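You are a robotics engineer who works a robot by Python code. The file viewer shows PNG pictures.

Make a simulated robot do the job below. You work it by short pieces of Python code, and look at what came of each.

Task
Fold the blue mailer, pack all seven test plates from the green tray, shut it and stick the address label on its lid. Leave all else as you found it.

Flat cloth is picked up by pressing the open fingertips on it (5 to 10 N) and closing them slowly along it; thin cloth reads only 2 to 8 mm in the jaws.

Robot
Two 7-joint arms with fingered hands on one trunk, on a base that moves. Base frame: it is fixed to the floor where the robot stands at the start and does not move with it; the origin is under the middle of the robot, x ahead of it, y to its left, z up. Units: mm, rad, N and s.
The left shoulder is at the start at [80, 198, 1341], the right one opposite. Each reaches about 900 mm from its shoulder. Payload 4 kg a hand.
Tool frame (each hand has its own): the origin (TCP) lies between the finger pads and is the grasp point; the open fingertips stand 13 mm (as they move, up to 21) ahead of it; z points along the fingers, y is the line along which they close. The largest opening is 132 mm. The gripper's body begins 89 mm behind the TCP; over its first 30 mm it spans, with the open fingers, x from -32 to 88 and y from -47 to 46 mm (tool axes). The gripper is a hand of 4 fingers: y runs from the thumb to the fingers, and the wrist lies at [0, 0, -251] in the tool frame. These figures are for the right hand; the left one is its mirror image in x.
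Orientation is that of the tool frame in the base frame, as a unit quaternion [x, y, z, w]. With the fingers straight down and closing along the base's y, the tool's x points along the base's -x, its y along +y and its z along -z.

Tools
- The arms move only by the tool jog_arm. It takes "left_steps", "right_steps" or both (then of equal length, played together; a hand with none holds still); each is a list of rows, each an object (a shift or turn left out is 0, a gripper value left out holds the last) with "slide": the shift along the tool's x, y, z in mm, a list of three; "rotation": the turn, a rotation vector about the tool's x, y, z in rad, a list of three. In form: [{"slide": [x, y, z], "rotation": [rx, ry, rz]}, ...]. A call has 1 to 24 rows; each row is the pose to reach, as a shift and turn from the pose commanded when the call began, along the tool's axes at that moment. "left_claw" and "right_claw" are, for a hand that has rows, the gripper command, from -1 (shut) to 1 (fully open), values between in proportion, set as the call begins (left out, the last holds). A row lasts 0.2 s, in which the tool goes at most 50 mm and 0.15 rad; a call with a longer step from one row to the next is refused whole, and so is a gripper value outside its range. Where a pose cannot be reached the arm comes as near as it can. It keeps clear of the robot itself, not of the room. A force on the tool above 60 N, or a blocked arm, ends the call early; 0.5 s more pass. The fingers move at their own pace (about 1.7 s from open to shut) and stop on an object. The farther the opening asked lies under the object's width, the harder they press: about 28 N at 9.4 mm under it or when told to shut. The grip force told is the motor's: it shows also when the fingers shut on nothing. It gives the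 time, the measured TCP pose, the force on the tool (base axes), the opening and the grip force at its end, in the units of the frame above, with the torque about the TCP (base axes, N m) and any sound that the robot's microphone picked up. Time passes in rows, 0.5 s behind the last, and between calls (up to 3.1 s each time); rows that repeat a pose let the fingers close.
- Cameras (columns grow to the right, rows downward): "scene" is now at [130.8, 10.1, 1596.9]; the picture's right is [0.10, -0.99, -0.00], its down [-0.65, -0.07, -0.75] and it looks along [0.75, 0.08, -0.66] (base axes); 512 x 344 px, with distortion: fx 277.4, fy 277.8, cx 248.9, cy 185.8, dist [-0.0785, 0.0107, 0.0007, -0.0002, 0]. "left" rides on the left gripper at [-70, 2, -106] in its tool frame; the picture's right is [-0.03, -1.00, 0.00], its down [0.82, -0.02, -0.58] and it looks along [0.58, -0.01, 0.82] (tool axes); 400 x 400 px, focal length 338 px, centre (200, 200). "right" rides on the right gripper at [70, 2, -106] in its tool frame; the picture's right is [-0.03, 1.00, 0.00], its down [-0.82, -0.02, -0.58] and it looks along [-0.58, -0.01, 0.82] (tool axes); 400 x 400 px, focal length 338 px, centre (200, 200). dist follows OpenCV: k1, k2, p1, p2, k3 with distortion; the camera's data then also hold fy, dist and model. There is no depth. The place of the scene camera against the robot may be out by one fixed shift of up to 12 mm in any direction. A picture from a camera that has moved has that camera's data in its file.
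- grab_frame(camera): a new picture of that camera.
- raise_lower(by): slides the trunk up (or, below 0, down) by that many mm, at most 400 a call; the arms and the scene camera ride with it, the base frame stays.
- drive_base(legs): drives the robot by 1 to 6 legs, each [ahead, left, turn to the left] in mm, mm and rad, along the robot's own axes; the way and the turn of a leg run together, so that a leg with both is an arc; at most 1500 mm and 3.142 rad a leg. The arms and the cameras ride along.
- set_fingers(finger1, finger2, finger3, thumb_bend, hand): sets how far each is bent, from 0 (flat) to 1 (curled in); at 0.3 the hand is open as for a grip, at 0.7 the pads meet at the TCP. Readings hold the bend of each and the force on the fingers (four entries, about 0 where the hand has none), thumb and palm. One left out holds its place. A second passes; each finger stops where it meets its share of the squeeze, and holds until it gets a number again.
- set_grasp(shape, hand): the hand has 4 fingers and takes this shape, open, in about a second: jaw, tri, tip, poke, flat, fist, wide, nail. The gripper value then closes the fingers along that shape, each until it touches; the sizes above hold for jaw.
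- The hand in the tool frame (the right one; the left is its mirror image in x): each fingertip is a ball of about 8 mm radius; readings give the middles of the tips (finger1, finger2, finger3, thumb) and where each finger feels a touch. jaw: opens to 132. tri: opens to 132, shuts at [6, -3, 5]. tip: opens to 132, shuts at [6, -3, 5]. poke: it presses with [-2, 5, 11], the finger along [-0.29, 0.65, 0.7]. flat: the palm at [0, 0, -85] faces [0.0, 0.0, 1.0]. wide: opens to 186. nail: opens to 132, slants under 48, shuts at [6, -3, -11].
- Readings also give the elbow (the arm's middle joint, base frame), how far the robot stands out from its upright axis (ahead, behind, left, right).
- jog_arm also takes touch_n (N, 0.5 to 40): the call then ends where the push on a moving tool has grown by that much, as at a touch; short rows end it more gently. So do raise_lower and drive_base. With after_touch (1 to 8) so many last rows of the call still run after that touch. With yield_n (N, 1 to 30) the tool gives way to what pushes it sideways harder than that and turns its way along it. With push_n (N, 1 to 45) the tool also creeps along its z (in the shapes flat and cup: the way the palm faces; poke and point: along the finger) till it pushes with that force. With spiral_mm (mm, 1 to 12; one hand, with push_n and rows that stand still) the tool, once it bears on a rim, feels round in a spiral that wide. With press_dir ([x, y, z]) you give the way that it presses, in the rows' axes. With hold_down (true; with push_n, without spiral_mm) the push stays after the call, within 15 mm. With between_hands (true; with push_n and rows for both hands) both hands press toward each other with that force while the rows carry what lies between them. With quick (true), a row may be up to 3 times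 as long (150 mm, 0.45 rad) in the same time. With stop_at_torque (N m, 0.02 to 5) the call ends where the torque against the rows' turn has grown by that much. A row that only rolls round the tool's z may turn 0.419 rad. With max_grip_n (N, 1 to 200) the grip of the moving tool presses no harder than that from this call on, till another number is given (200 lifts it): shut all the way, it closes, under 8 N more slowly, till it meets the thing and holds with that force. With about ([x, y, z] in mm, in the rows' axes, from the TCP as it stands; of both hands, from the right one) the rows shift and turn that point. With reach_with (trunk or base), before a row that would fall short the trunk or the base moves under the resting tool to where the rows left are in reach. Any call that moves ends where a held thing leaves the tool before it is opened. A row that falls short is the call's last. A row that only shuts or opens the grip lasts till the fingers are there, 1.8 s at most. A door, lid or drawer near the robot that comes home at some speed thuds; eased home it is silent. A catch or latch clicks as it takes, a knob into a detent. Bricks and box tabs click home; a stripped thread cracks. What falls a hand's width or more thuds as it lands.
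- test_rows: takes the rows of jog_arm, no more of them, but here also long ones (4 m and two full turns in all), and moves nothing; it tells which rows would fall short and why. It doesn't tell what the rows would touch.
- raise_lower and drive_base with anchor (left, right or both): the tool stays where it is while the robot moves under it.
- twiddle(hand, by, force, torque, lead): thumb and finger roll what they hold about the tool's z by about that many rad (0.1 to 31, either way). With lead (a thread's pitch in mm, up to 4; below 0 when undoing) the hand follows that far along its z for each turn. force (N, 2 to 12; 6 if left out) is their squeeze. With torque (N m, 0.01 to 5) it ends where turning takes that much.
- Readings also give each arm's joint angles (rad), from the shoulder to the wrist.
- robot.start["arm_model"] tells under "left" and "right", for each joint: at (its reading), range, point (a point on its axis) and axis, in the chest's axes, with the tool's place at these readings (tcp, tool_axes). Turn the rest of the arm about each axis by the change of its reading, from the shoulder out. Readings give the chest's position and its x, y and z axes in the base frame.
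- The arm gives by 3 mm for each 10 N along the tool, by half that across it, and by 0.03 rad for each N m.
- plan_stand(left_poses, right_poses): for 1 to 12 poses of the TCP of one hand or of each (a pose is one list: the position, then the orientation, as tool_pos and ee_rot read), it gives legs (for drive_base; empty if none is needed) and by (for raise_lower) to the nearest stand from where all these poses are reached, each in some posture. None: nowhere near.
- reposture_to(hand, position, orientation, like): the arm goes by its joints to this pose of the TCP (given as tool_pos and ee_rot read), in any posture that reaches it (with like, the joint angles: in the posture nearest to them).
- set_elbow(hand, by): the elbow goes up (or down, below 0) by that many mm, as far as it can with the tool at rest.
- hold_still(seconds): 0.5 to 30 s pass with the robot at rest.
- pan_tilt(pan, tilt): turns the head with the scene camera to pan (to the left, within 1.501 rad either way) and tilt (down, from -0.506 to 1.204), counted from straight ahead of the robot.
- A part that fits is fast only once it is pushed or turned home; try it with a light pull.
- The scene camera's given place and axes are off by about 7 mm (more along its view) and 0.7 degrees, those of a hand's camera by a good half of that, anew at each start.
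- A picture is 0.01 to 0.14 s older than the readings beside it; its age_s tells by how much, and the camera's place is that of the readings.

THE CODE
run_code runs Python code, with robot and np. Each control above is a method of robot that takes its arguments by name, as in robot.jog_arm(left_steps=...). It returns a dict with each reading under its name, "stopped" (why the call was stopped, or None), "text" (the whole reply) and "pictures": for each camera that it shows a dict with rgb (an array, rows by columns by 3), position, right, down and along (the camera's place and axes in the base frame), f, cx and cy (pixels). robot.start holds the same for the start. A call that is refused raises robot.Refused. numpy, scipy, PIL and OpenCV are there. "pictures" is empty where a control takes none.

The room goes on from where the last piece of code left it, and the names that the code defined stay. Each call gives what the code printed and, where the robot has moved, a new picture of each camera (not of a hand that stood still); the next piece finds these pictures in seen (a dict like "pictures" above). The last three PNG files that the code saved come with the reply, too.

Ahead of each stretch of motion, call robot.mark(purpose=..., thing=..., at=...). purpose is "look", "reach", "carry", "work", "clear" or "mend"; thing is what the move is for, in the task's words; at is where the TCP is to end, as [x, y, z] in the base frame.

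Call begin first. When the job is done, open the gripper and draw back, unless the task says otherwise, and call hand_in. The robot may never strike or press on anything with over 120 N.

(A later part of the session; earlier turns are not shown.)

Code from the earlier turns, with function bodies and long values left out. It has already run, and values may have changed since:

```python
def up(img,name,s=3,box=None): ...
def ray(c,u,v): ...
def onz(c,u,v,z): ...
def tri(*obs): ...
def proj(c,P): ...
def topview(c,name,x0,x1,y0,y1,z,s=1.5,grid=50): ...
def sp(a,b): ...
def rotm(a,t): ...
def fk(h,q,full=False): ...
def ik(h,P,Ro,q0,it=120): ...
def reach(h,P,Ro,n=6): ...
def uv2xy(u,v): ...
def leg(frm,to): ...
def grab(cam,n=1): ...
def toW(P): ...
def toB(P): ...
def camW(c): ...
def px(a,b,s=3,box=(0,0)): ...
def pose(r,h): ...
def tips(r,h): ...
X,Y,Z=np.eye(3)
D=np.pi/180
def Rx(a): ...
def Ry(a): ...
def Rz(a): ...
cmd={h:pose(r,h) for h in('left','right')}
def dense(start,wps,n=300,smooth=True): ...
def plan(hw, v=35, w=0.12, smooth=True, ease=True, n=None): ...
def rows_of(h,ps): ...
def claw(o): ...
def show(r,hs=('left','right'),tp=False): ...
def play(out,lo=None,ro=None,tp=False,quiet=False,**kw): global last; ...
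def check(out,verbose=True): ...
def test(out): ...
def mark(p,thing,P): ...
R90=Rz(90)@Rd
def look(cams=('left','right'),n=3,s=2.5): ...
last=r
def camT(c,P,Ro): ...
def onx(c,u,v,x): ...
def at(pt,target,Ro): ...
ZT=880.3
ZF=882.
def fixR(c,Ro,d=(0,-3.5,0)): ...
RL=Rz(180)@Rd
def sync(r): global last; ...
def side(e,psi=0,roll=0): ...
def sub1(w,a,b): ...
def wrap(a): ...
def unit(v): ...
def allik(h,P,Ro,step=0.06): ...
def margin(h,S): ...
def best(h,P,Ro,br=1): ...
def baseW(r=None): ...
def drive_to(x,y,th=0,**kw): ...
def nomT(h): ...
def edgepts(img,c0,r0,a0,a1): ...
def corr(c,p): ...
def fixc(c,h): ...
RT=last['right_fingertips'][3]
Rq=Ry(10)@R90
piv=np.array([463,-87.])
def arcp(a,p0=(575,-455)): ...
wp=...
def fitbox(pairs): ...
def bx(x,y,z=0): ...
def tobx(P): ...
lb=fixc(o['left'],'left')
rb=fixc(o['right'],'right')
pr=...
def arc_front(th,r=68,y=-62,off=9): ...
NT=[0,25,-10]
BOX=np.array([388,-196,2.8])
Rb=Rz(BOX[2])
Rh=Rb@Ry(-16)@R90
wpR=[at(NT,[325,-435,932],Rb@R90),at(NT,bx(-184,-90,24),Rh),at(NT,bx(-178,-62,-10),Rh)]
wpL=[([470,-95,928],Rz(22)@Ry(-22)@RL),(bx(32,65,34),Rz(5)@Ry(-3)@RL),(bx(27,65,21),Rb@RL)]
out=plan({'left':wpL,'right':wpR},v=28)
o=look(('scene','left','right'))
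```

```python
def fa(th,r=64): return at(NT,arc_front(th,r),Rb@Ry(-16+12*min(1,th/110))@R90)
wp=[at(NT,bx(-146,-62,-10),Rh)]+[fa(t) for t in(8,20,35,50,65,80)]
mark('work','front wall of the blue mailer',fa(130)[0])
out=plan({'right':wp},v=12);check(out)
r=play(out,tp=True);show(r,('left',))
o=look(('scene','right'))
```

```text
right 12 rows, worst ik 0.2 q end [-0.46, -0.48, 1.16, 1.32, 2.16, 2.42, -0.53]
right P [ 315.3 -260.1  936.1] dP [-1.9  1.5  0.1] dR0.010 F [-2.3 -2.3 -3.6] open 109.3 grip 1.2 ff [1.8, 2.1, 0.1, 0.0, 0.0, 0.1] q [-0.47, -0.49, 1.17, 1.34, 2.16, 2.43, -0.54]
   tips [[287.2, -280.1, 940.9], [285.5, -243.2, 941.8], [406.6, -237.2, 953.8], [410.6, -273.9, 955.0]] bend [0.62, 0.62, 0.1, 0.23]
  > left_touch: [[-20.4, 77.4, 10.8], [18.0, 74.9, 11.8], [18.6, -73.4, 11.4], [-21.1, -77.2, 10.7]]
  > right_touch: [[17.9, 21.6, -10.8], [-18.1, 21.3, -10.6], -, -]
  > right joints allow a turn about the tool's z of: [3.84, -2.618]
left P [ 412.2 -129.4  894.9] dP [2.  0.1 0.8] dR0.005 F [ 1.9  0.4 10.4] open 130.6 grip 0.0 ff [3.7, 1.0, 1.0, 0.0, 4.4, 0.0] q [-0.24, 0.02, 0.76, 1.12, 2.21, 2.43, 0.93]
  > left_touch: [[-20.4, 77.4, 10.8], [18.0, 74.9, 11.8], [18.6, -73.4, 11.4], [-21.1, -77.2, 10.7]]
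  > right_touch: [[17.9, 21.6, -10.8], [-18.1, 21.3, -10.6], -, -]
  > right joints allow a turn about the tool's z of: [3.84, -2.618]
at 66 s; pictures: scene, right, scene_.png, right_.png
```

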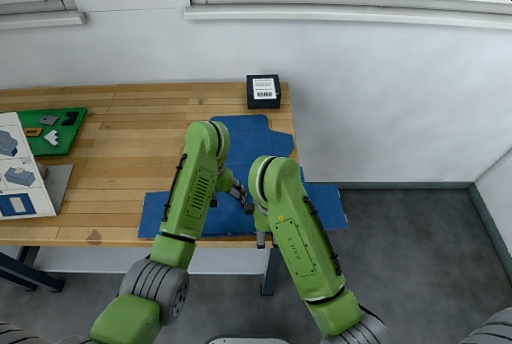

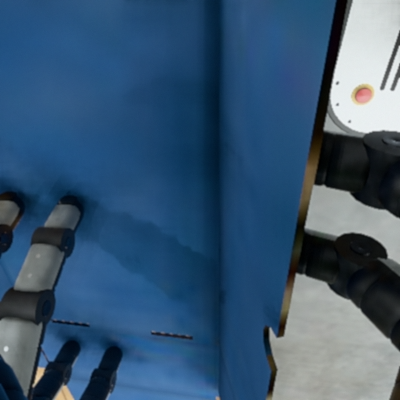

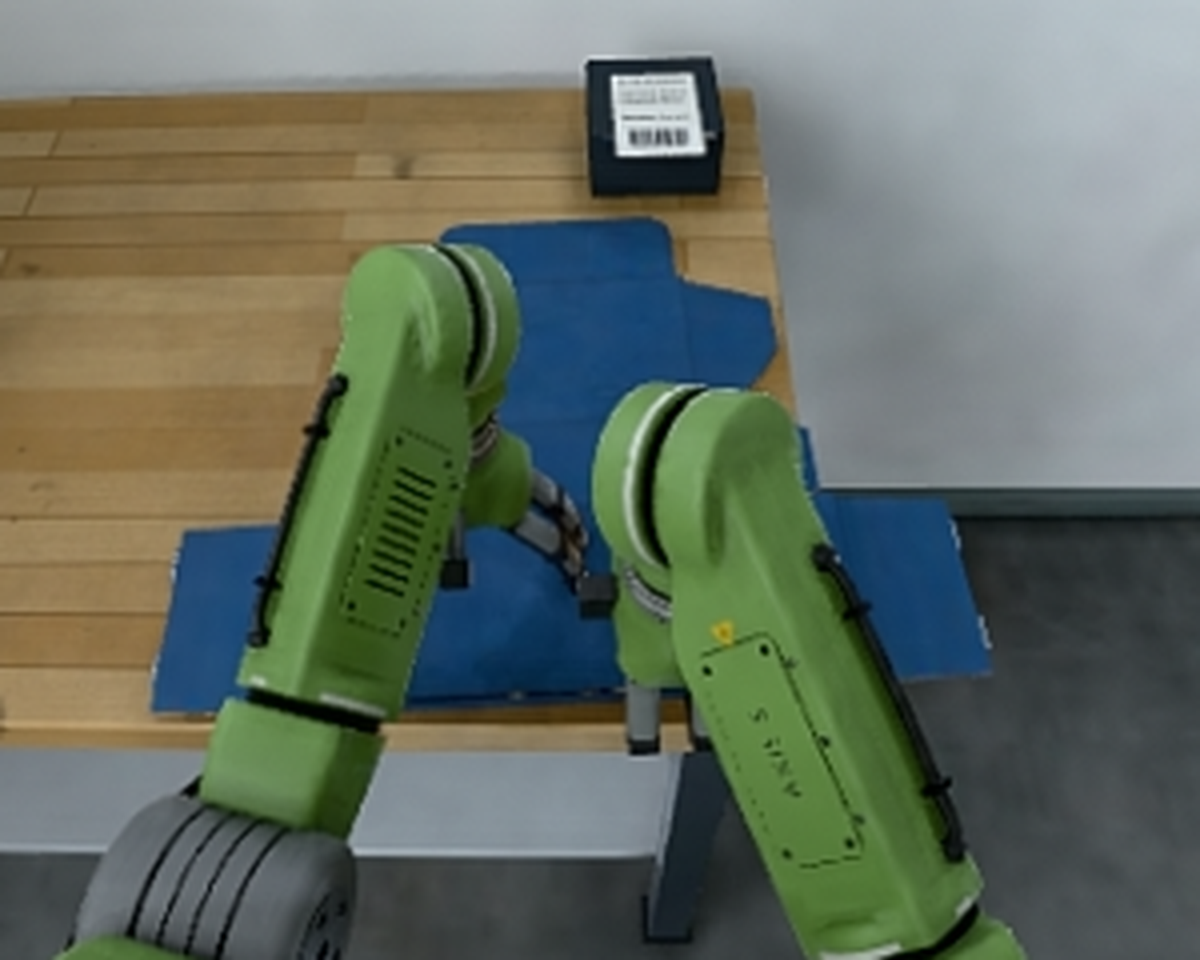

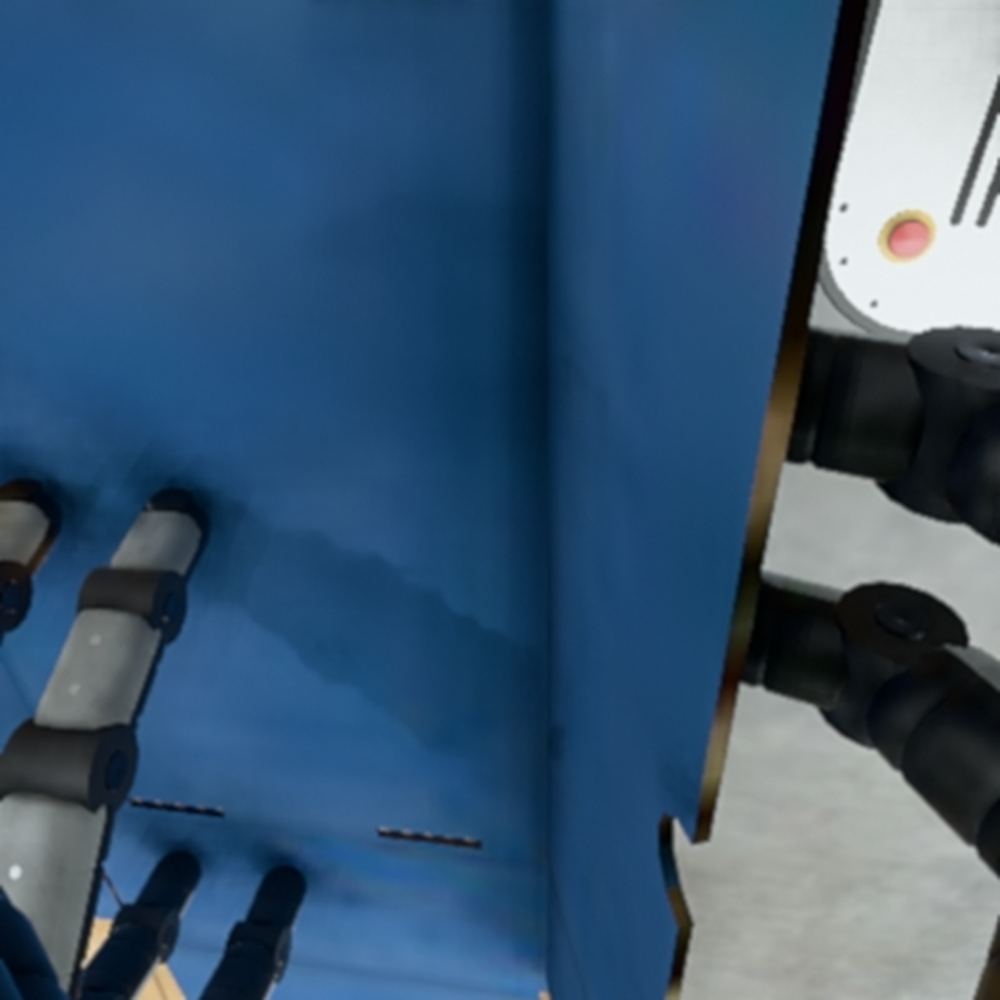

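```python
r=play({'left':[cmd['left']]*2},push_n=24,hold_down=True,quiet=True)
wp=[fa(95,62),fa(110,60),fa(125,59),fa(138,58)]
out=plan({'right':wp},v=12);check(out)
r=play(out,tp=True);show(r,('left',))
o=look(('scene','right'))
rb=fixc(o['right'],'right');print(tobx(rb['position']))
```

```text
right 7 rows, worst ik 0.2 q end [-0.39, -0.2, 1.04, 1.08, 2.23, 2.37, -0.55]
right P [ 371.5 -256.4  923.1] dP [-2.3  2.4  4.5] dR0.006 F [-3.8 -0.9  3.9] open 107.8 grip 2.8 ff [2.4, 2.8, 0.1, 0.0, 0.0, 0.0] q [-0.39, -0.21, 1.06, 1.09, 2.22, 2.4, -0.57]
   tips [[345.3, -275.9, 932.1], [343.4, -240.8, 932.1], [463.7, -233.9, 935.3], [467.6, -270.5, 936.5]] bend [0.63, 0.63, 0.1, 0.23]
  > left_touch: [[-19.7, 76.5, 10.8], [17.5, 74.0, 12.1], [18.1, -73.9, 10.4], [-20.2, -78.4, 10.5]]
  > right_touch: [[16.0, 21.9, -2.0], [-20.8, 22.8, -2.0], -, -]
  > right joints allow a turn about the tool's z of: [3.84, -2.618]
left P [ 412.5 -131.5  894.8] dP [0.  0.2 0. ] dR0.002 F [-0.8  1.1 23.4] open 131.8 grip 0.1 ff [9.6, 2.2, 2.7, 0.0, 9.0, 0.1] q [-0.24, 0.04, 0.74, 1.12, 2.22, 2.41, 0.95]
  > left_touch: [[-19.7, 76.5, 10.8], [17.5, 74.0, 12.1], [18.1, -73.9, 10.4], [-20.2, -78.4, 10.5]]
  > right_touch: [[16.0, 21.9, -2.0], [-20.8, 22.8, -2.0], -, -]
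  > right joints allow a turn about the tool's z of: [3.84, -2.618]
[ -23.9 -122.8  143.7]
at 69 s; pictures: scene, right, scene_.png, right_.png
```

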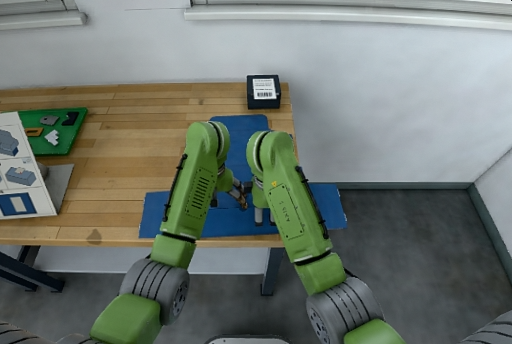

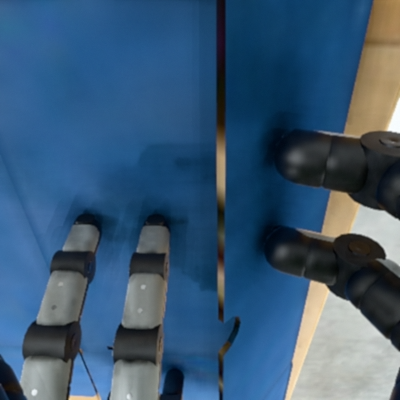

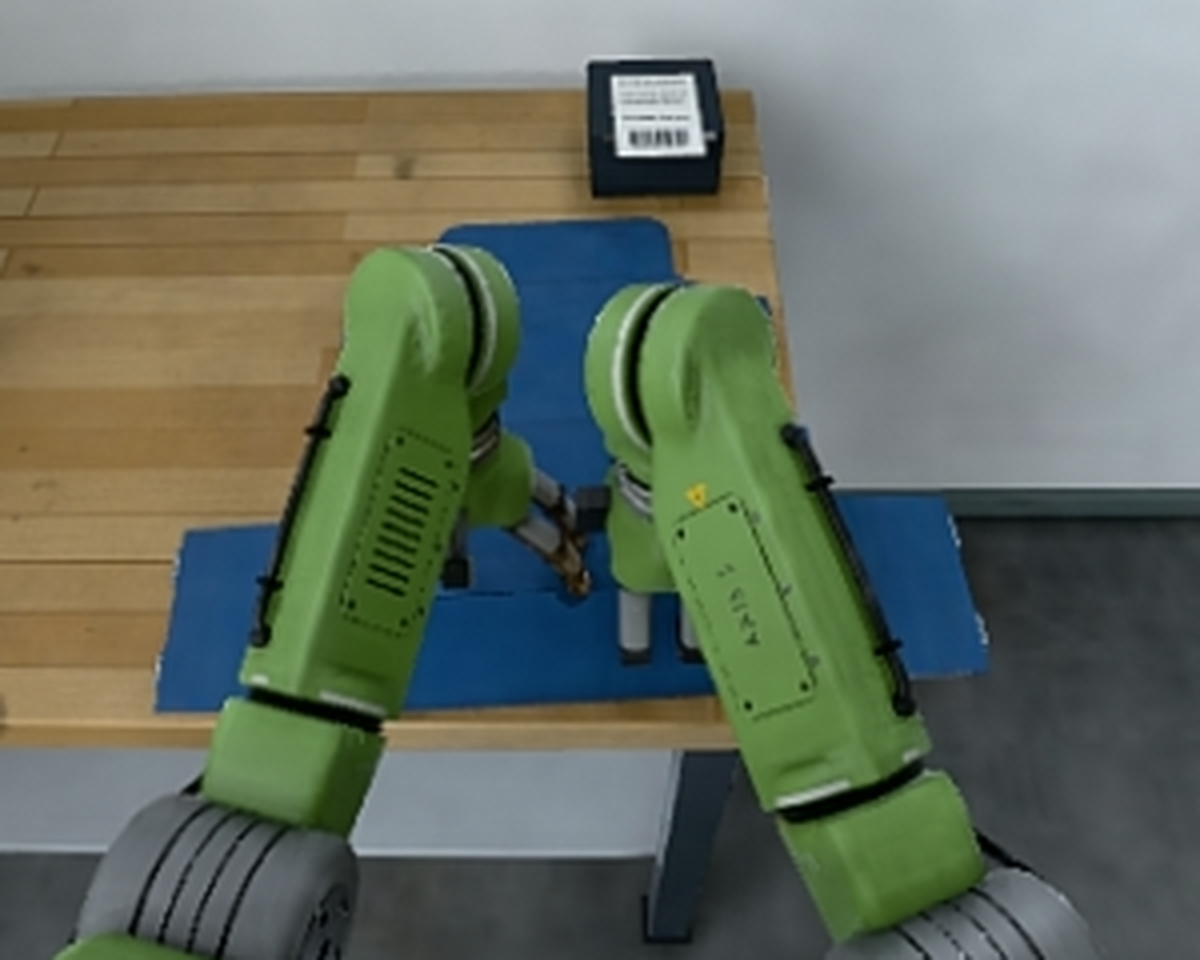

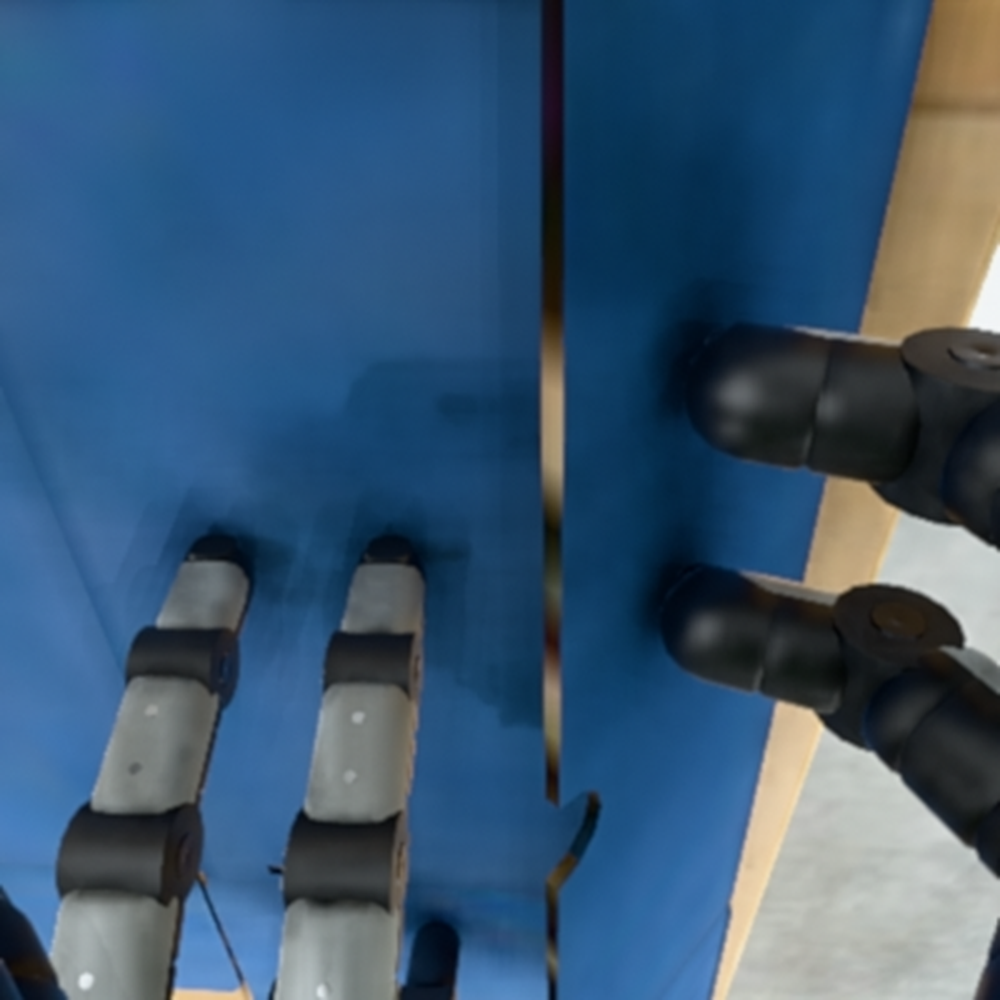

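```python
def wall_angle(c,u,v,xc=-78.5,rad=81,sign=-1):
    o_,d=ray(c,u,v);o_=tobx(o_);d=Rz(-BOX[2])@d
    a=np.array([o_[0]-xc,o_[2]-1]);b=np.array([d[0],d[2]])
    A=b@b;B=a@b;C=a@a-rad**2;disc=B*B-A*C
    if disc<0: return None
    res=[]
    for t in((-B-np.sqrt(disc))/A,(-B+np.sqrt(disc))/A):
        p_=a+t*b;res.append((round(np.arctan2(p_[1],sign*p_[0])/D,1),round(o_[1]+t*d[1],1)))
    return res
print(wall_angle(rb,*px(553,100,2.5)),wall_angle(rb,*px(553,700,2.5)),tobx(onz(rb,*px(915,100,2.5),ZF)),tobx(onz(rb,*px(730,905,2.5),ZF)))
wp=[fa(120,59),fa(100,59),fa(78,59)]
out=plan({'right':wp},v=14)
r=play(out,tp=True)
o=look(('scene','right'))
```

```text
[(np.float64(133.3), np.float64(-108.9)), (np.float64(-134.6), np.float64(-89.4))] [(np.float64(132.2), np.float64(-31.0)), (np.float64(-131.9), np.float64(102.5))] [-76.5 -98.6   1.7] [-78.  120.8   1.7]
STOPPED: stopped in row 6 (right hand): the held thing left the tool; the commanded pose is now the measured one
right P [ 336.3 -259.7  935.6] dP [0. 0. 0.] dR0.000 F [-1.3  0.4 -0.2] open 107.0 grip 0.7 ff [0.2, 0.5, 0.1, 0.0, 0.1, 0.0] q [-0.43, -0.39, 1.15, 1.23, 2.17, 2.44, -0.57]
   tips [[310.3, -280.2, 943.0], [308.3, -243.3, 942.8], [428.0, -237.0, 950.6], [432.0, -273.6, 951.8]] bend [0.64, 0.64, 0.1, 0.24]
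  > left_touch: [[-20.4, 78.1, 11.2], [17.8, 76.3, 10.9], [18.3, -74.2, 11.8], [-19.5, -79.0, 11.5]]
  > right_touch: [-, [-19.1, 18.7, -8.5], -, -]
  > right joints allow a turn about the tool's z of: [3.84, -2.618]
  > stopped in row 6 (right hand): the held thing left the tool; the commanded pose is now the measured one
at 70 s; pictures: scene, right, scene_.png, right_.png
```

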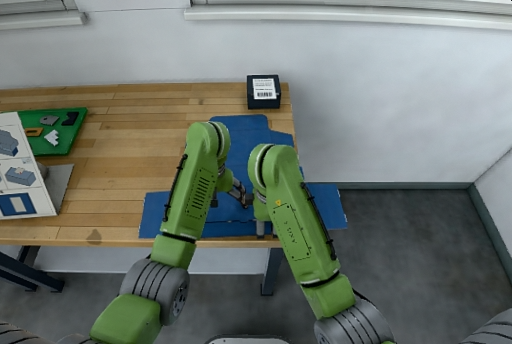

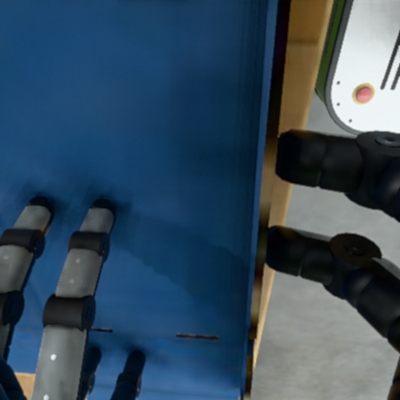

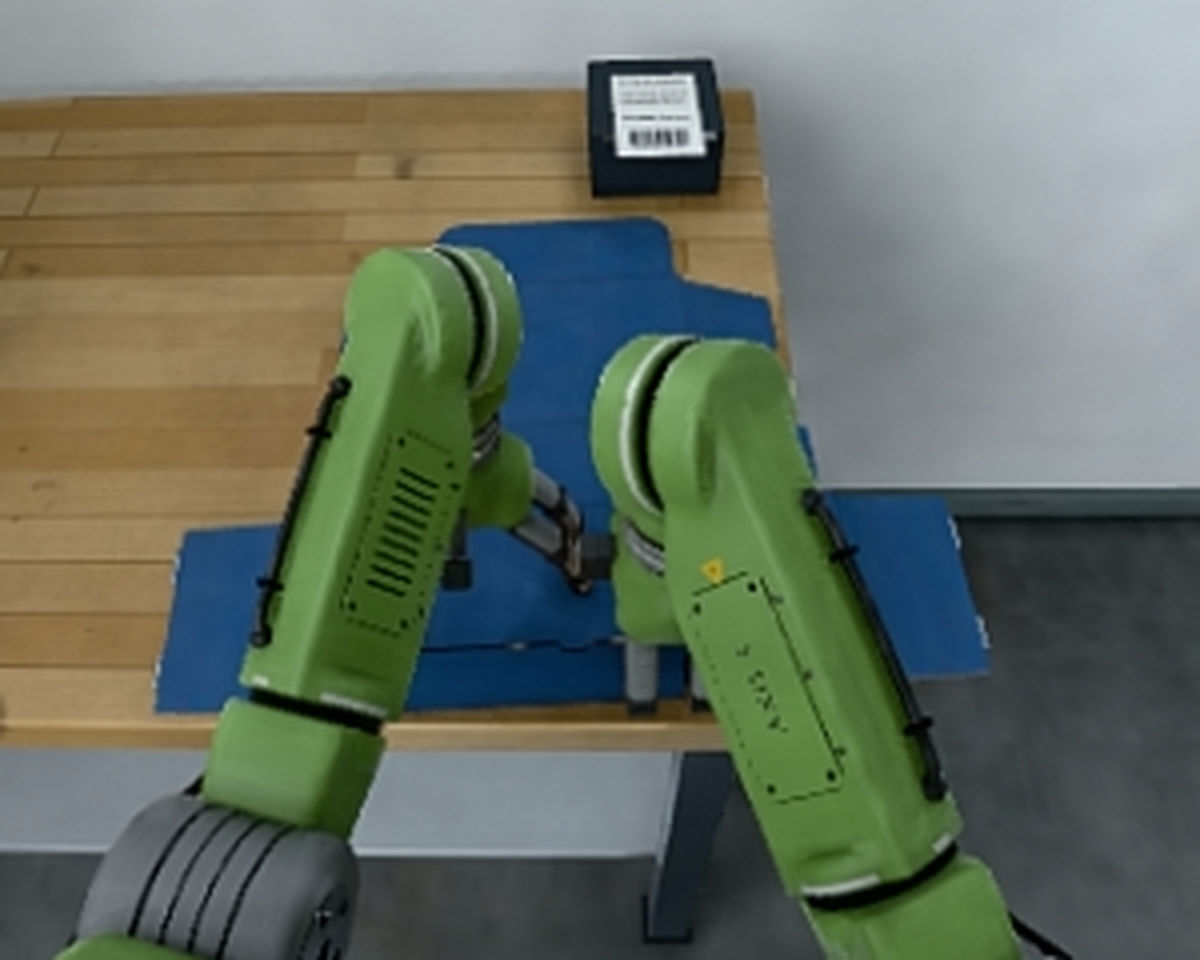

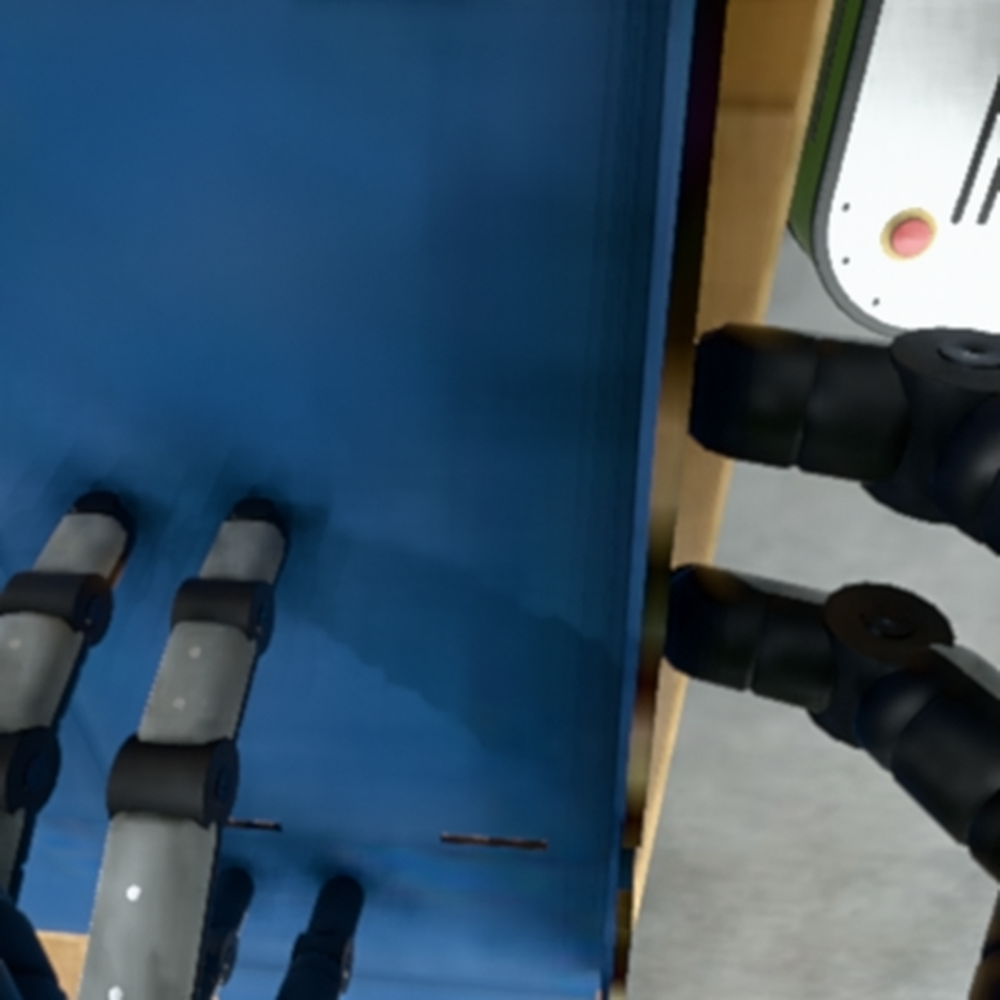

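```python
rb=fixc(o['right'],'right');print(wall_angle(rb,*px(697,100,2.5)),wall_angle(rb,*px(645,700,2.5)),tobx(cmd['right'][0]),tobx(cmd['left'][0]))
lb=fixc(camW(grab('left',2)),'left');up(lb['rgb'],'a.png',2.5)
mark('reach','front wall of the blue mailer',bx(-77,-62,50))
out=plan({'right':[(bx(-77,-62,50),Rb@Ry(-2)@R90)],'left':[(bx(22,65,22),Rb@RL)]},v=12)
out['right']+= [out['right'][-1]]*5
Pl=out['left'][-1][0];out['left']+=[(Pl+(bx(0,65,22)-Pl)*k/5,Rb@RL) for k in range(1,6)]
r=play(out,ro=0,max_grip_n=12,tp=True)
o=look(('left','right'))
```

```text
[(np.float64(96.4), np.float64(-112.3)), (np.float64(-83.7), np.float64(-85.5))] [(np.float64(95.5), np.float64(-43.1)), (np.float64(-81.0), np.float64(132.6))] [-54.8 -61.1  55.3] [27.6 63.  14.5]
right P [ 315.2 -262.5  929.3] dP [ 1.1 -0.8 -1. ] dR0.005 F [-0.9 -0.5  0.4] open 78.1 grip 0.0 ff [0.7, 0.1, 0.0, 0.0, 0.0, 0.0] q [-0.44, -0.44, 1.2, 1.22, 2.13, 2.52, -0.61]
   tips [[300.6, -281.4, 939.6], [288.7, -245.0, 938.3], [363.4, -242.3, 925.7], [377.5, -278.9, 926.4]] bend [0.71, 0.64, 0.45, 0.36]
left P [ 386.1 -128.2  894.7] dP [ 1.3  2.8 -7.6] dR0.005 F [ 3.9 -0.1  8.5] open 130.7 grip 0.0 ff [2.6, 1.8, 1.4, 0.1, 3.1, 0.1] q [-0.25, -0.08, 0.81, 1.19, 2.17, 2.48, 0.9]
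   tips [[372.1, -202.2, 889.5], [407.4, -200.5, 889.7], [401.0, -52.7, 889.8], [364.8, -56.4, 888.4]] bend [0.31, 0.31, 0.29, 0.3]
  > left_touch: [[-19.0, 73.3, 11.9], [17.7, 72.8, 11.2], [18.1, -75.4, 12.0], [-17.3, -74.4, 12.4]]
  > right_touch: [[18.5, 7.9, -10.9], -, -, -]
  > left joints allow a turn about the tool's z of: [4.189, -2.269]
  > right joints allow a turn about the tool's z of: [3.84, -2.618]
at 73 s; pictures: scene, right, left, a.png, left_.png, right_.png
```

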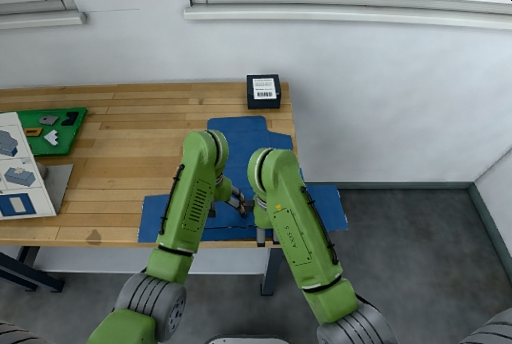

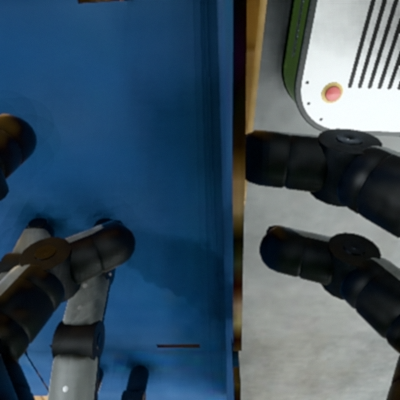

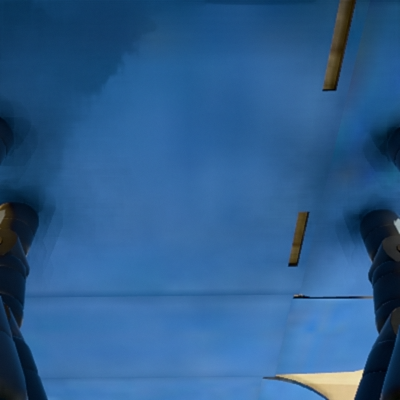

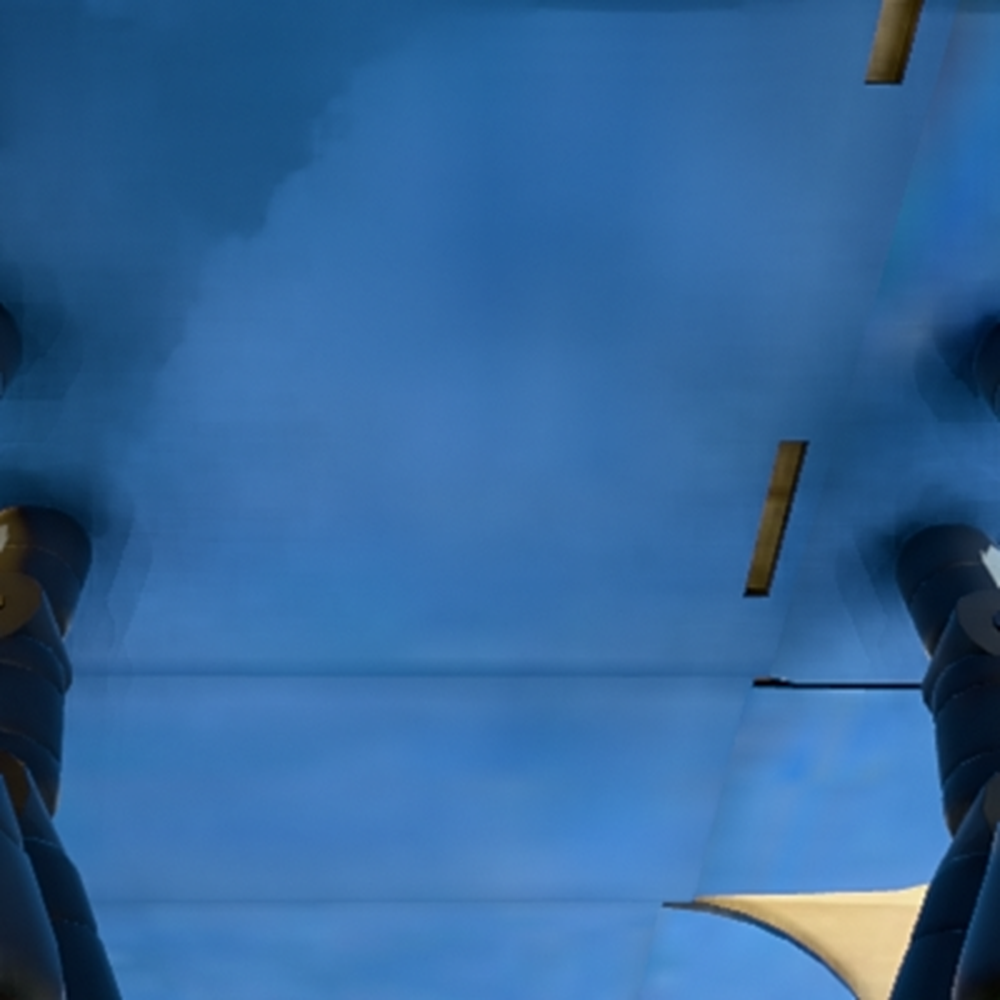

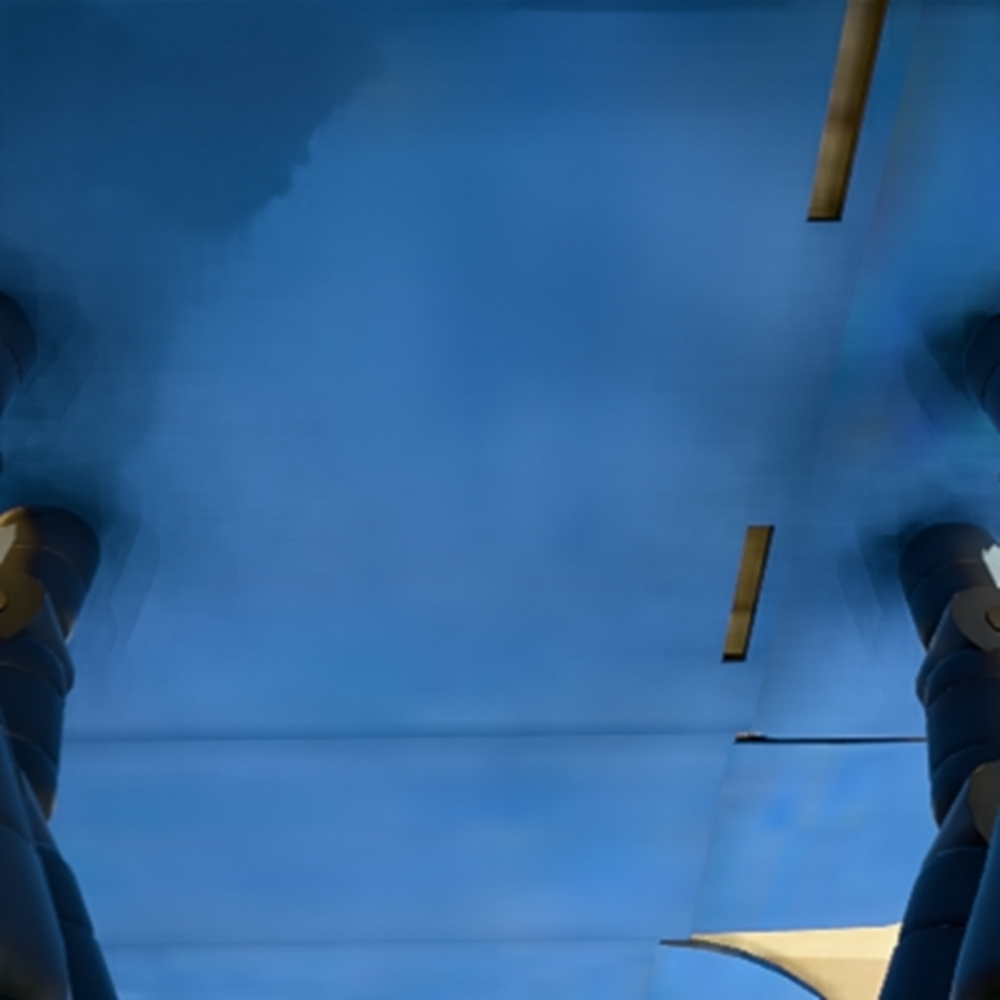

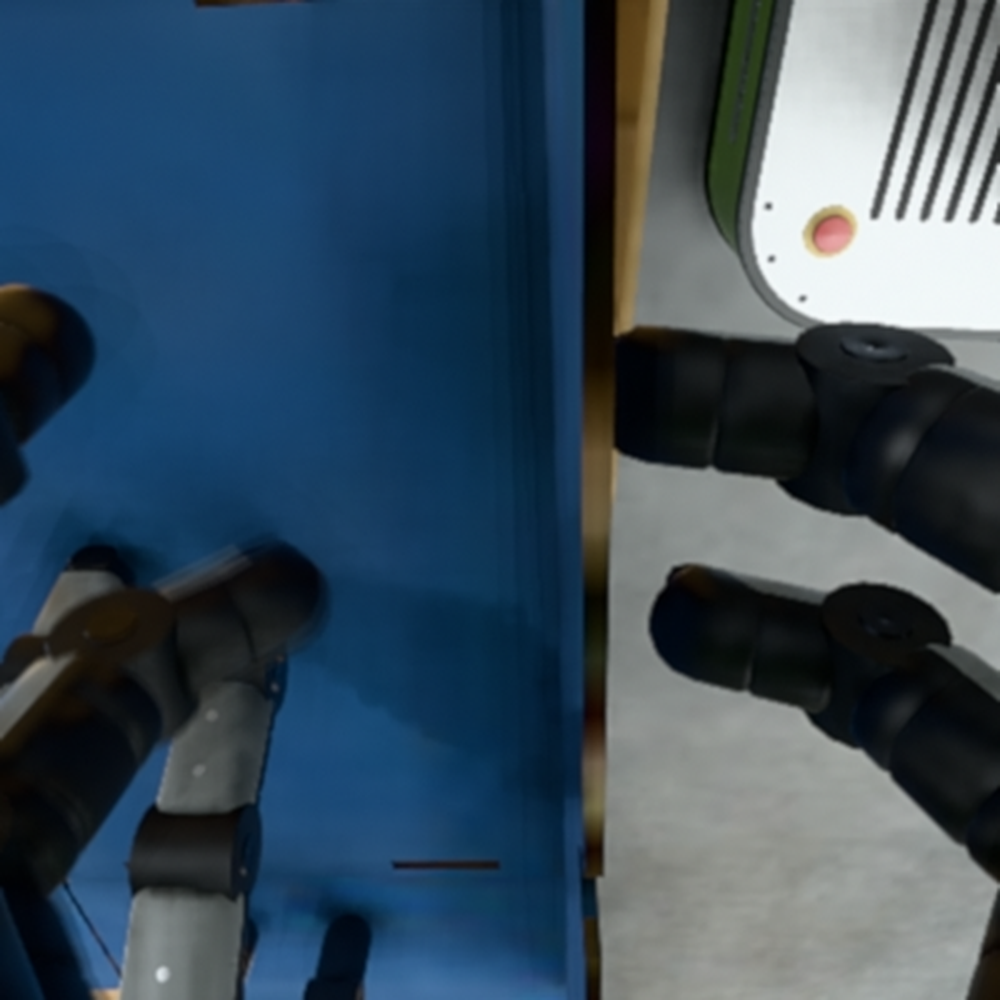

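```python
r=robot.hold_still(seconds=0.5);last=r;show(r,tp=True)
o=look(('right',))
```

```text
left P [ 384.9 -126.7  895.7] dP [ 0.   4.4 -6.6] dR0.006 F [1.3 0.9 8.4] open 131.1 grip 0.0 ff [1.4, 3.0, 1.3, 0.0, 3.3, 0.0] q [-0.26, -0.09, 0.82, 1.19, 2.17, 2.48, 0.9]
   tips [[370.4, -201.3, 890.3], [406.0, -200.0, 890.5], [399.4, -51.6, 891.4], [364.3, -53.5, 890.3]] bend [0.3, 0.3, 0.3, 0.3]
right P [ 315.4 -261.   930. ] dP [ 1.3  0.7 -0.3] dR0.007 F [-0.8 -0.3 -1.4] open 69.2 grip 12.0 ff [6.7, 1.0, 6.5, 0.0, 0.0, 0.0] q [-0.44, -0.44, 1.2, 1.22, 2.13, 2.52, -0.61]
   tips [[304.7, -279.8, 942.5], [302.0, -243.1, 946.1], [317.3, -243.6, 943.5], [373.9, -277.0, 921.6]] bend [0.74, 0.74, 0.78, 0.31]
  > left_touch: [[-18.8, 73.9, 11.0], [18.2, 74.1, 10.4], [18.3, -74.2, 12.1], [-18.2, -74.4, 11.7]]
  > right_touch: [[15.2, 4.9, -8.1], [-19.7, 6.6, -15.4], [-16.0, 3.3, -10.8], -]
at 76 s; pictures: scene, right, right_.png
```

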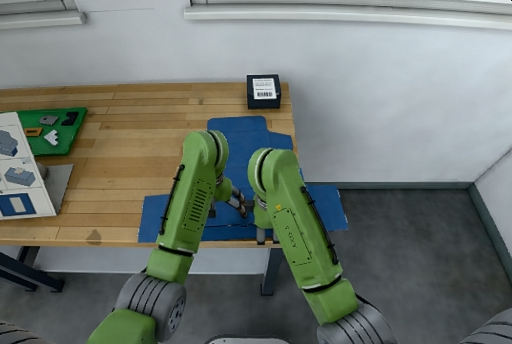

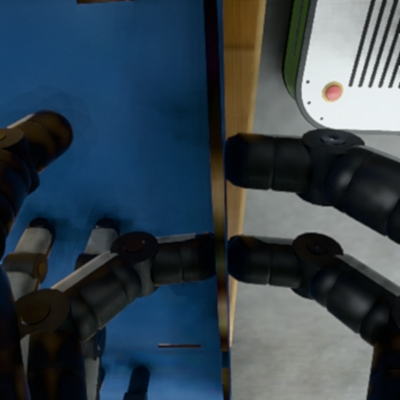

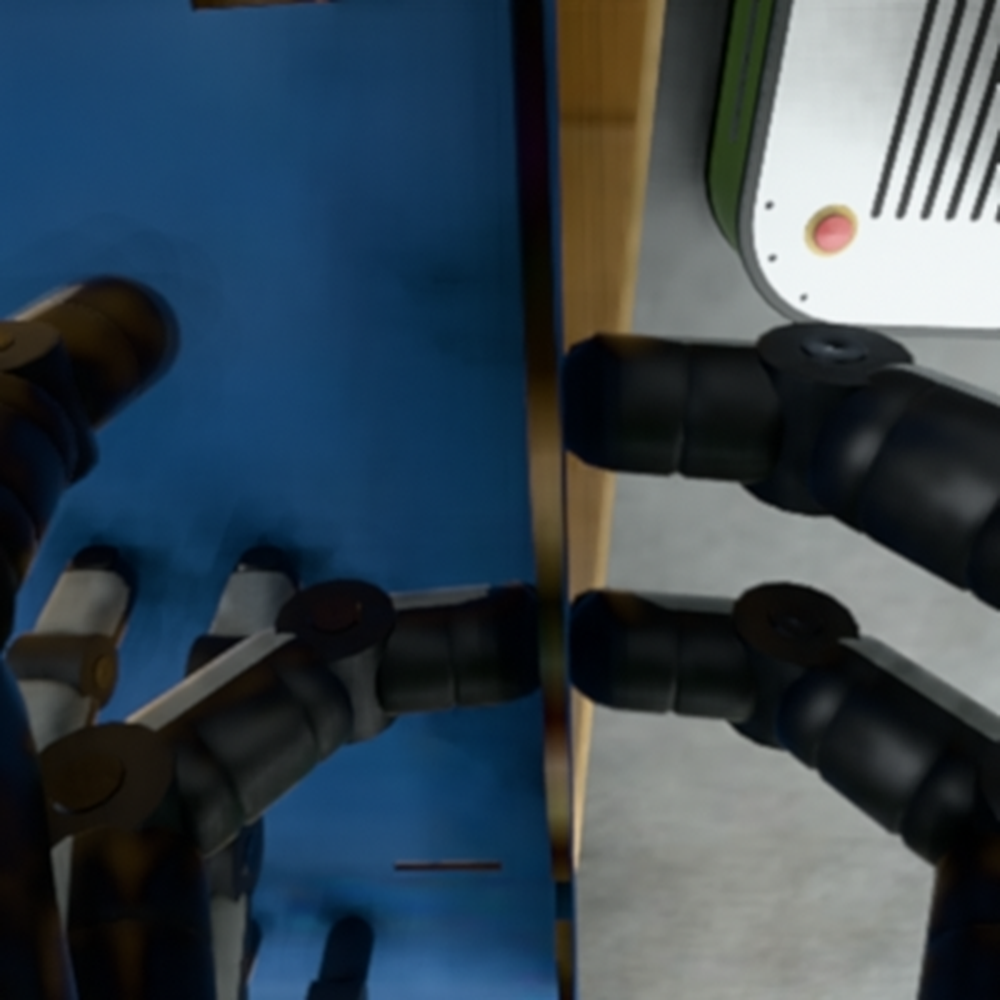

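```python
mark('work','blue mailer (slide it over the table end)',cmd['right'][0]+[0,-100,0])
cL=cmd['left'];cR=cmd['right'];b0=baseW()
r=robot.drive_base(legs=[[0,-100,0]]);sync(r);show(r,tp=True);print(baseW()-b0)
o=look(('scene','left','right'))
topview(o['scene'],'scene_.png',150,900,-750,150,ZF,1.4,50)
```

```text
left P [ 384.6 -227.4  895.4] dP [0. 0. 0.] dR0.000 F [-0.3  0.7 10. ] open 131.0 grip 0.1 ff [1.7, 3.4, 1.7, 0.1, 3.9, 0.1] q [-0.25, -0.09, 0.82, 1.19, 2.17, 2.48, 0.9]
   tips [[370.2, -302.0, 890.6], [405.4, -300.2, 888.9], [399.9, -153.5, 889.1], [362.2, -154.2, 890.3]] bend [0.3, 0.3, 0.3, 0.3]
right P [ 315.9 -360.9  929.7] dP [0. 0. 0.] dR0.000 F [-0.  -1.  -0.3] open 67.2 grip 11.8 ff [4.8, 2.9, 7.8, 0.0, 0.0, 0.1] q [-0.44, -0.44, 1.19, 1.21, 2.13, 2.52, -0.61]
   tips [[308.6, -379.5, 942.5], [302.0, -343.5, 943.7], [317.5, -343.5, 941.9], [371.6, -377.4, 922.6]] bend [0.76, 0.73, 0.77, 0.31]
  > left_touch: [[-18.0, 73.9, 12.0], [17.9, 73.9, 12.3], [18.2, -72.5, 11.3], [-18.4, -75.3, 11.8]]
  > right_touch: [[15.4, 1.7, -10.2], [-19.6, 7.0, -13.5], [-14.4, 3.1, -5.9], -]
[  2.2 -95.9  -0. ]
at 79 s; pictures: scene, right, left, left_.png, right_.png, scene_.png
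```

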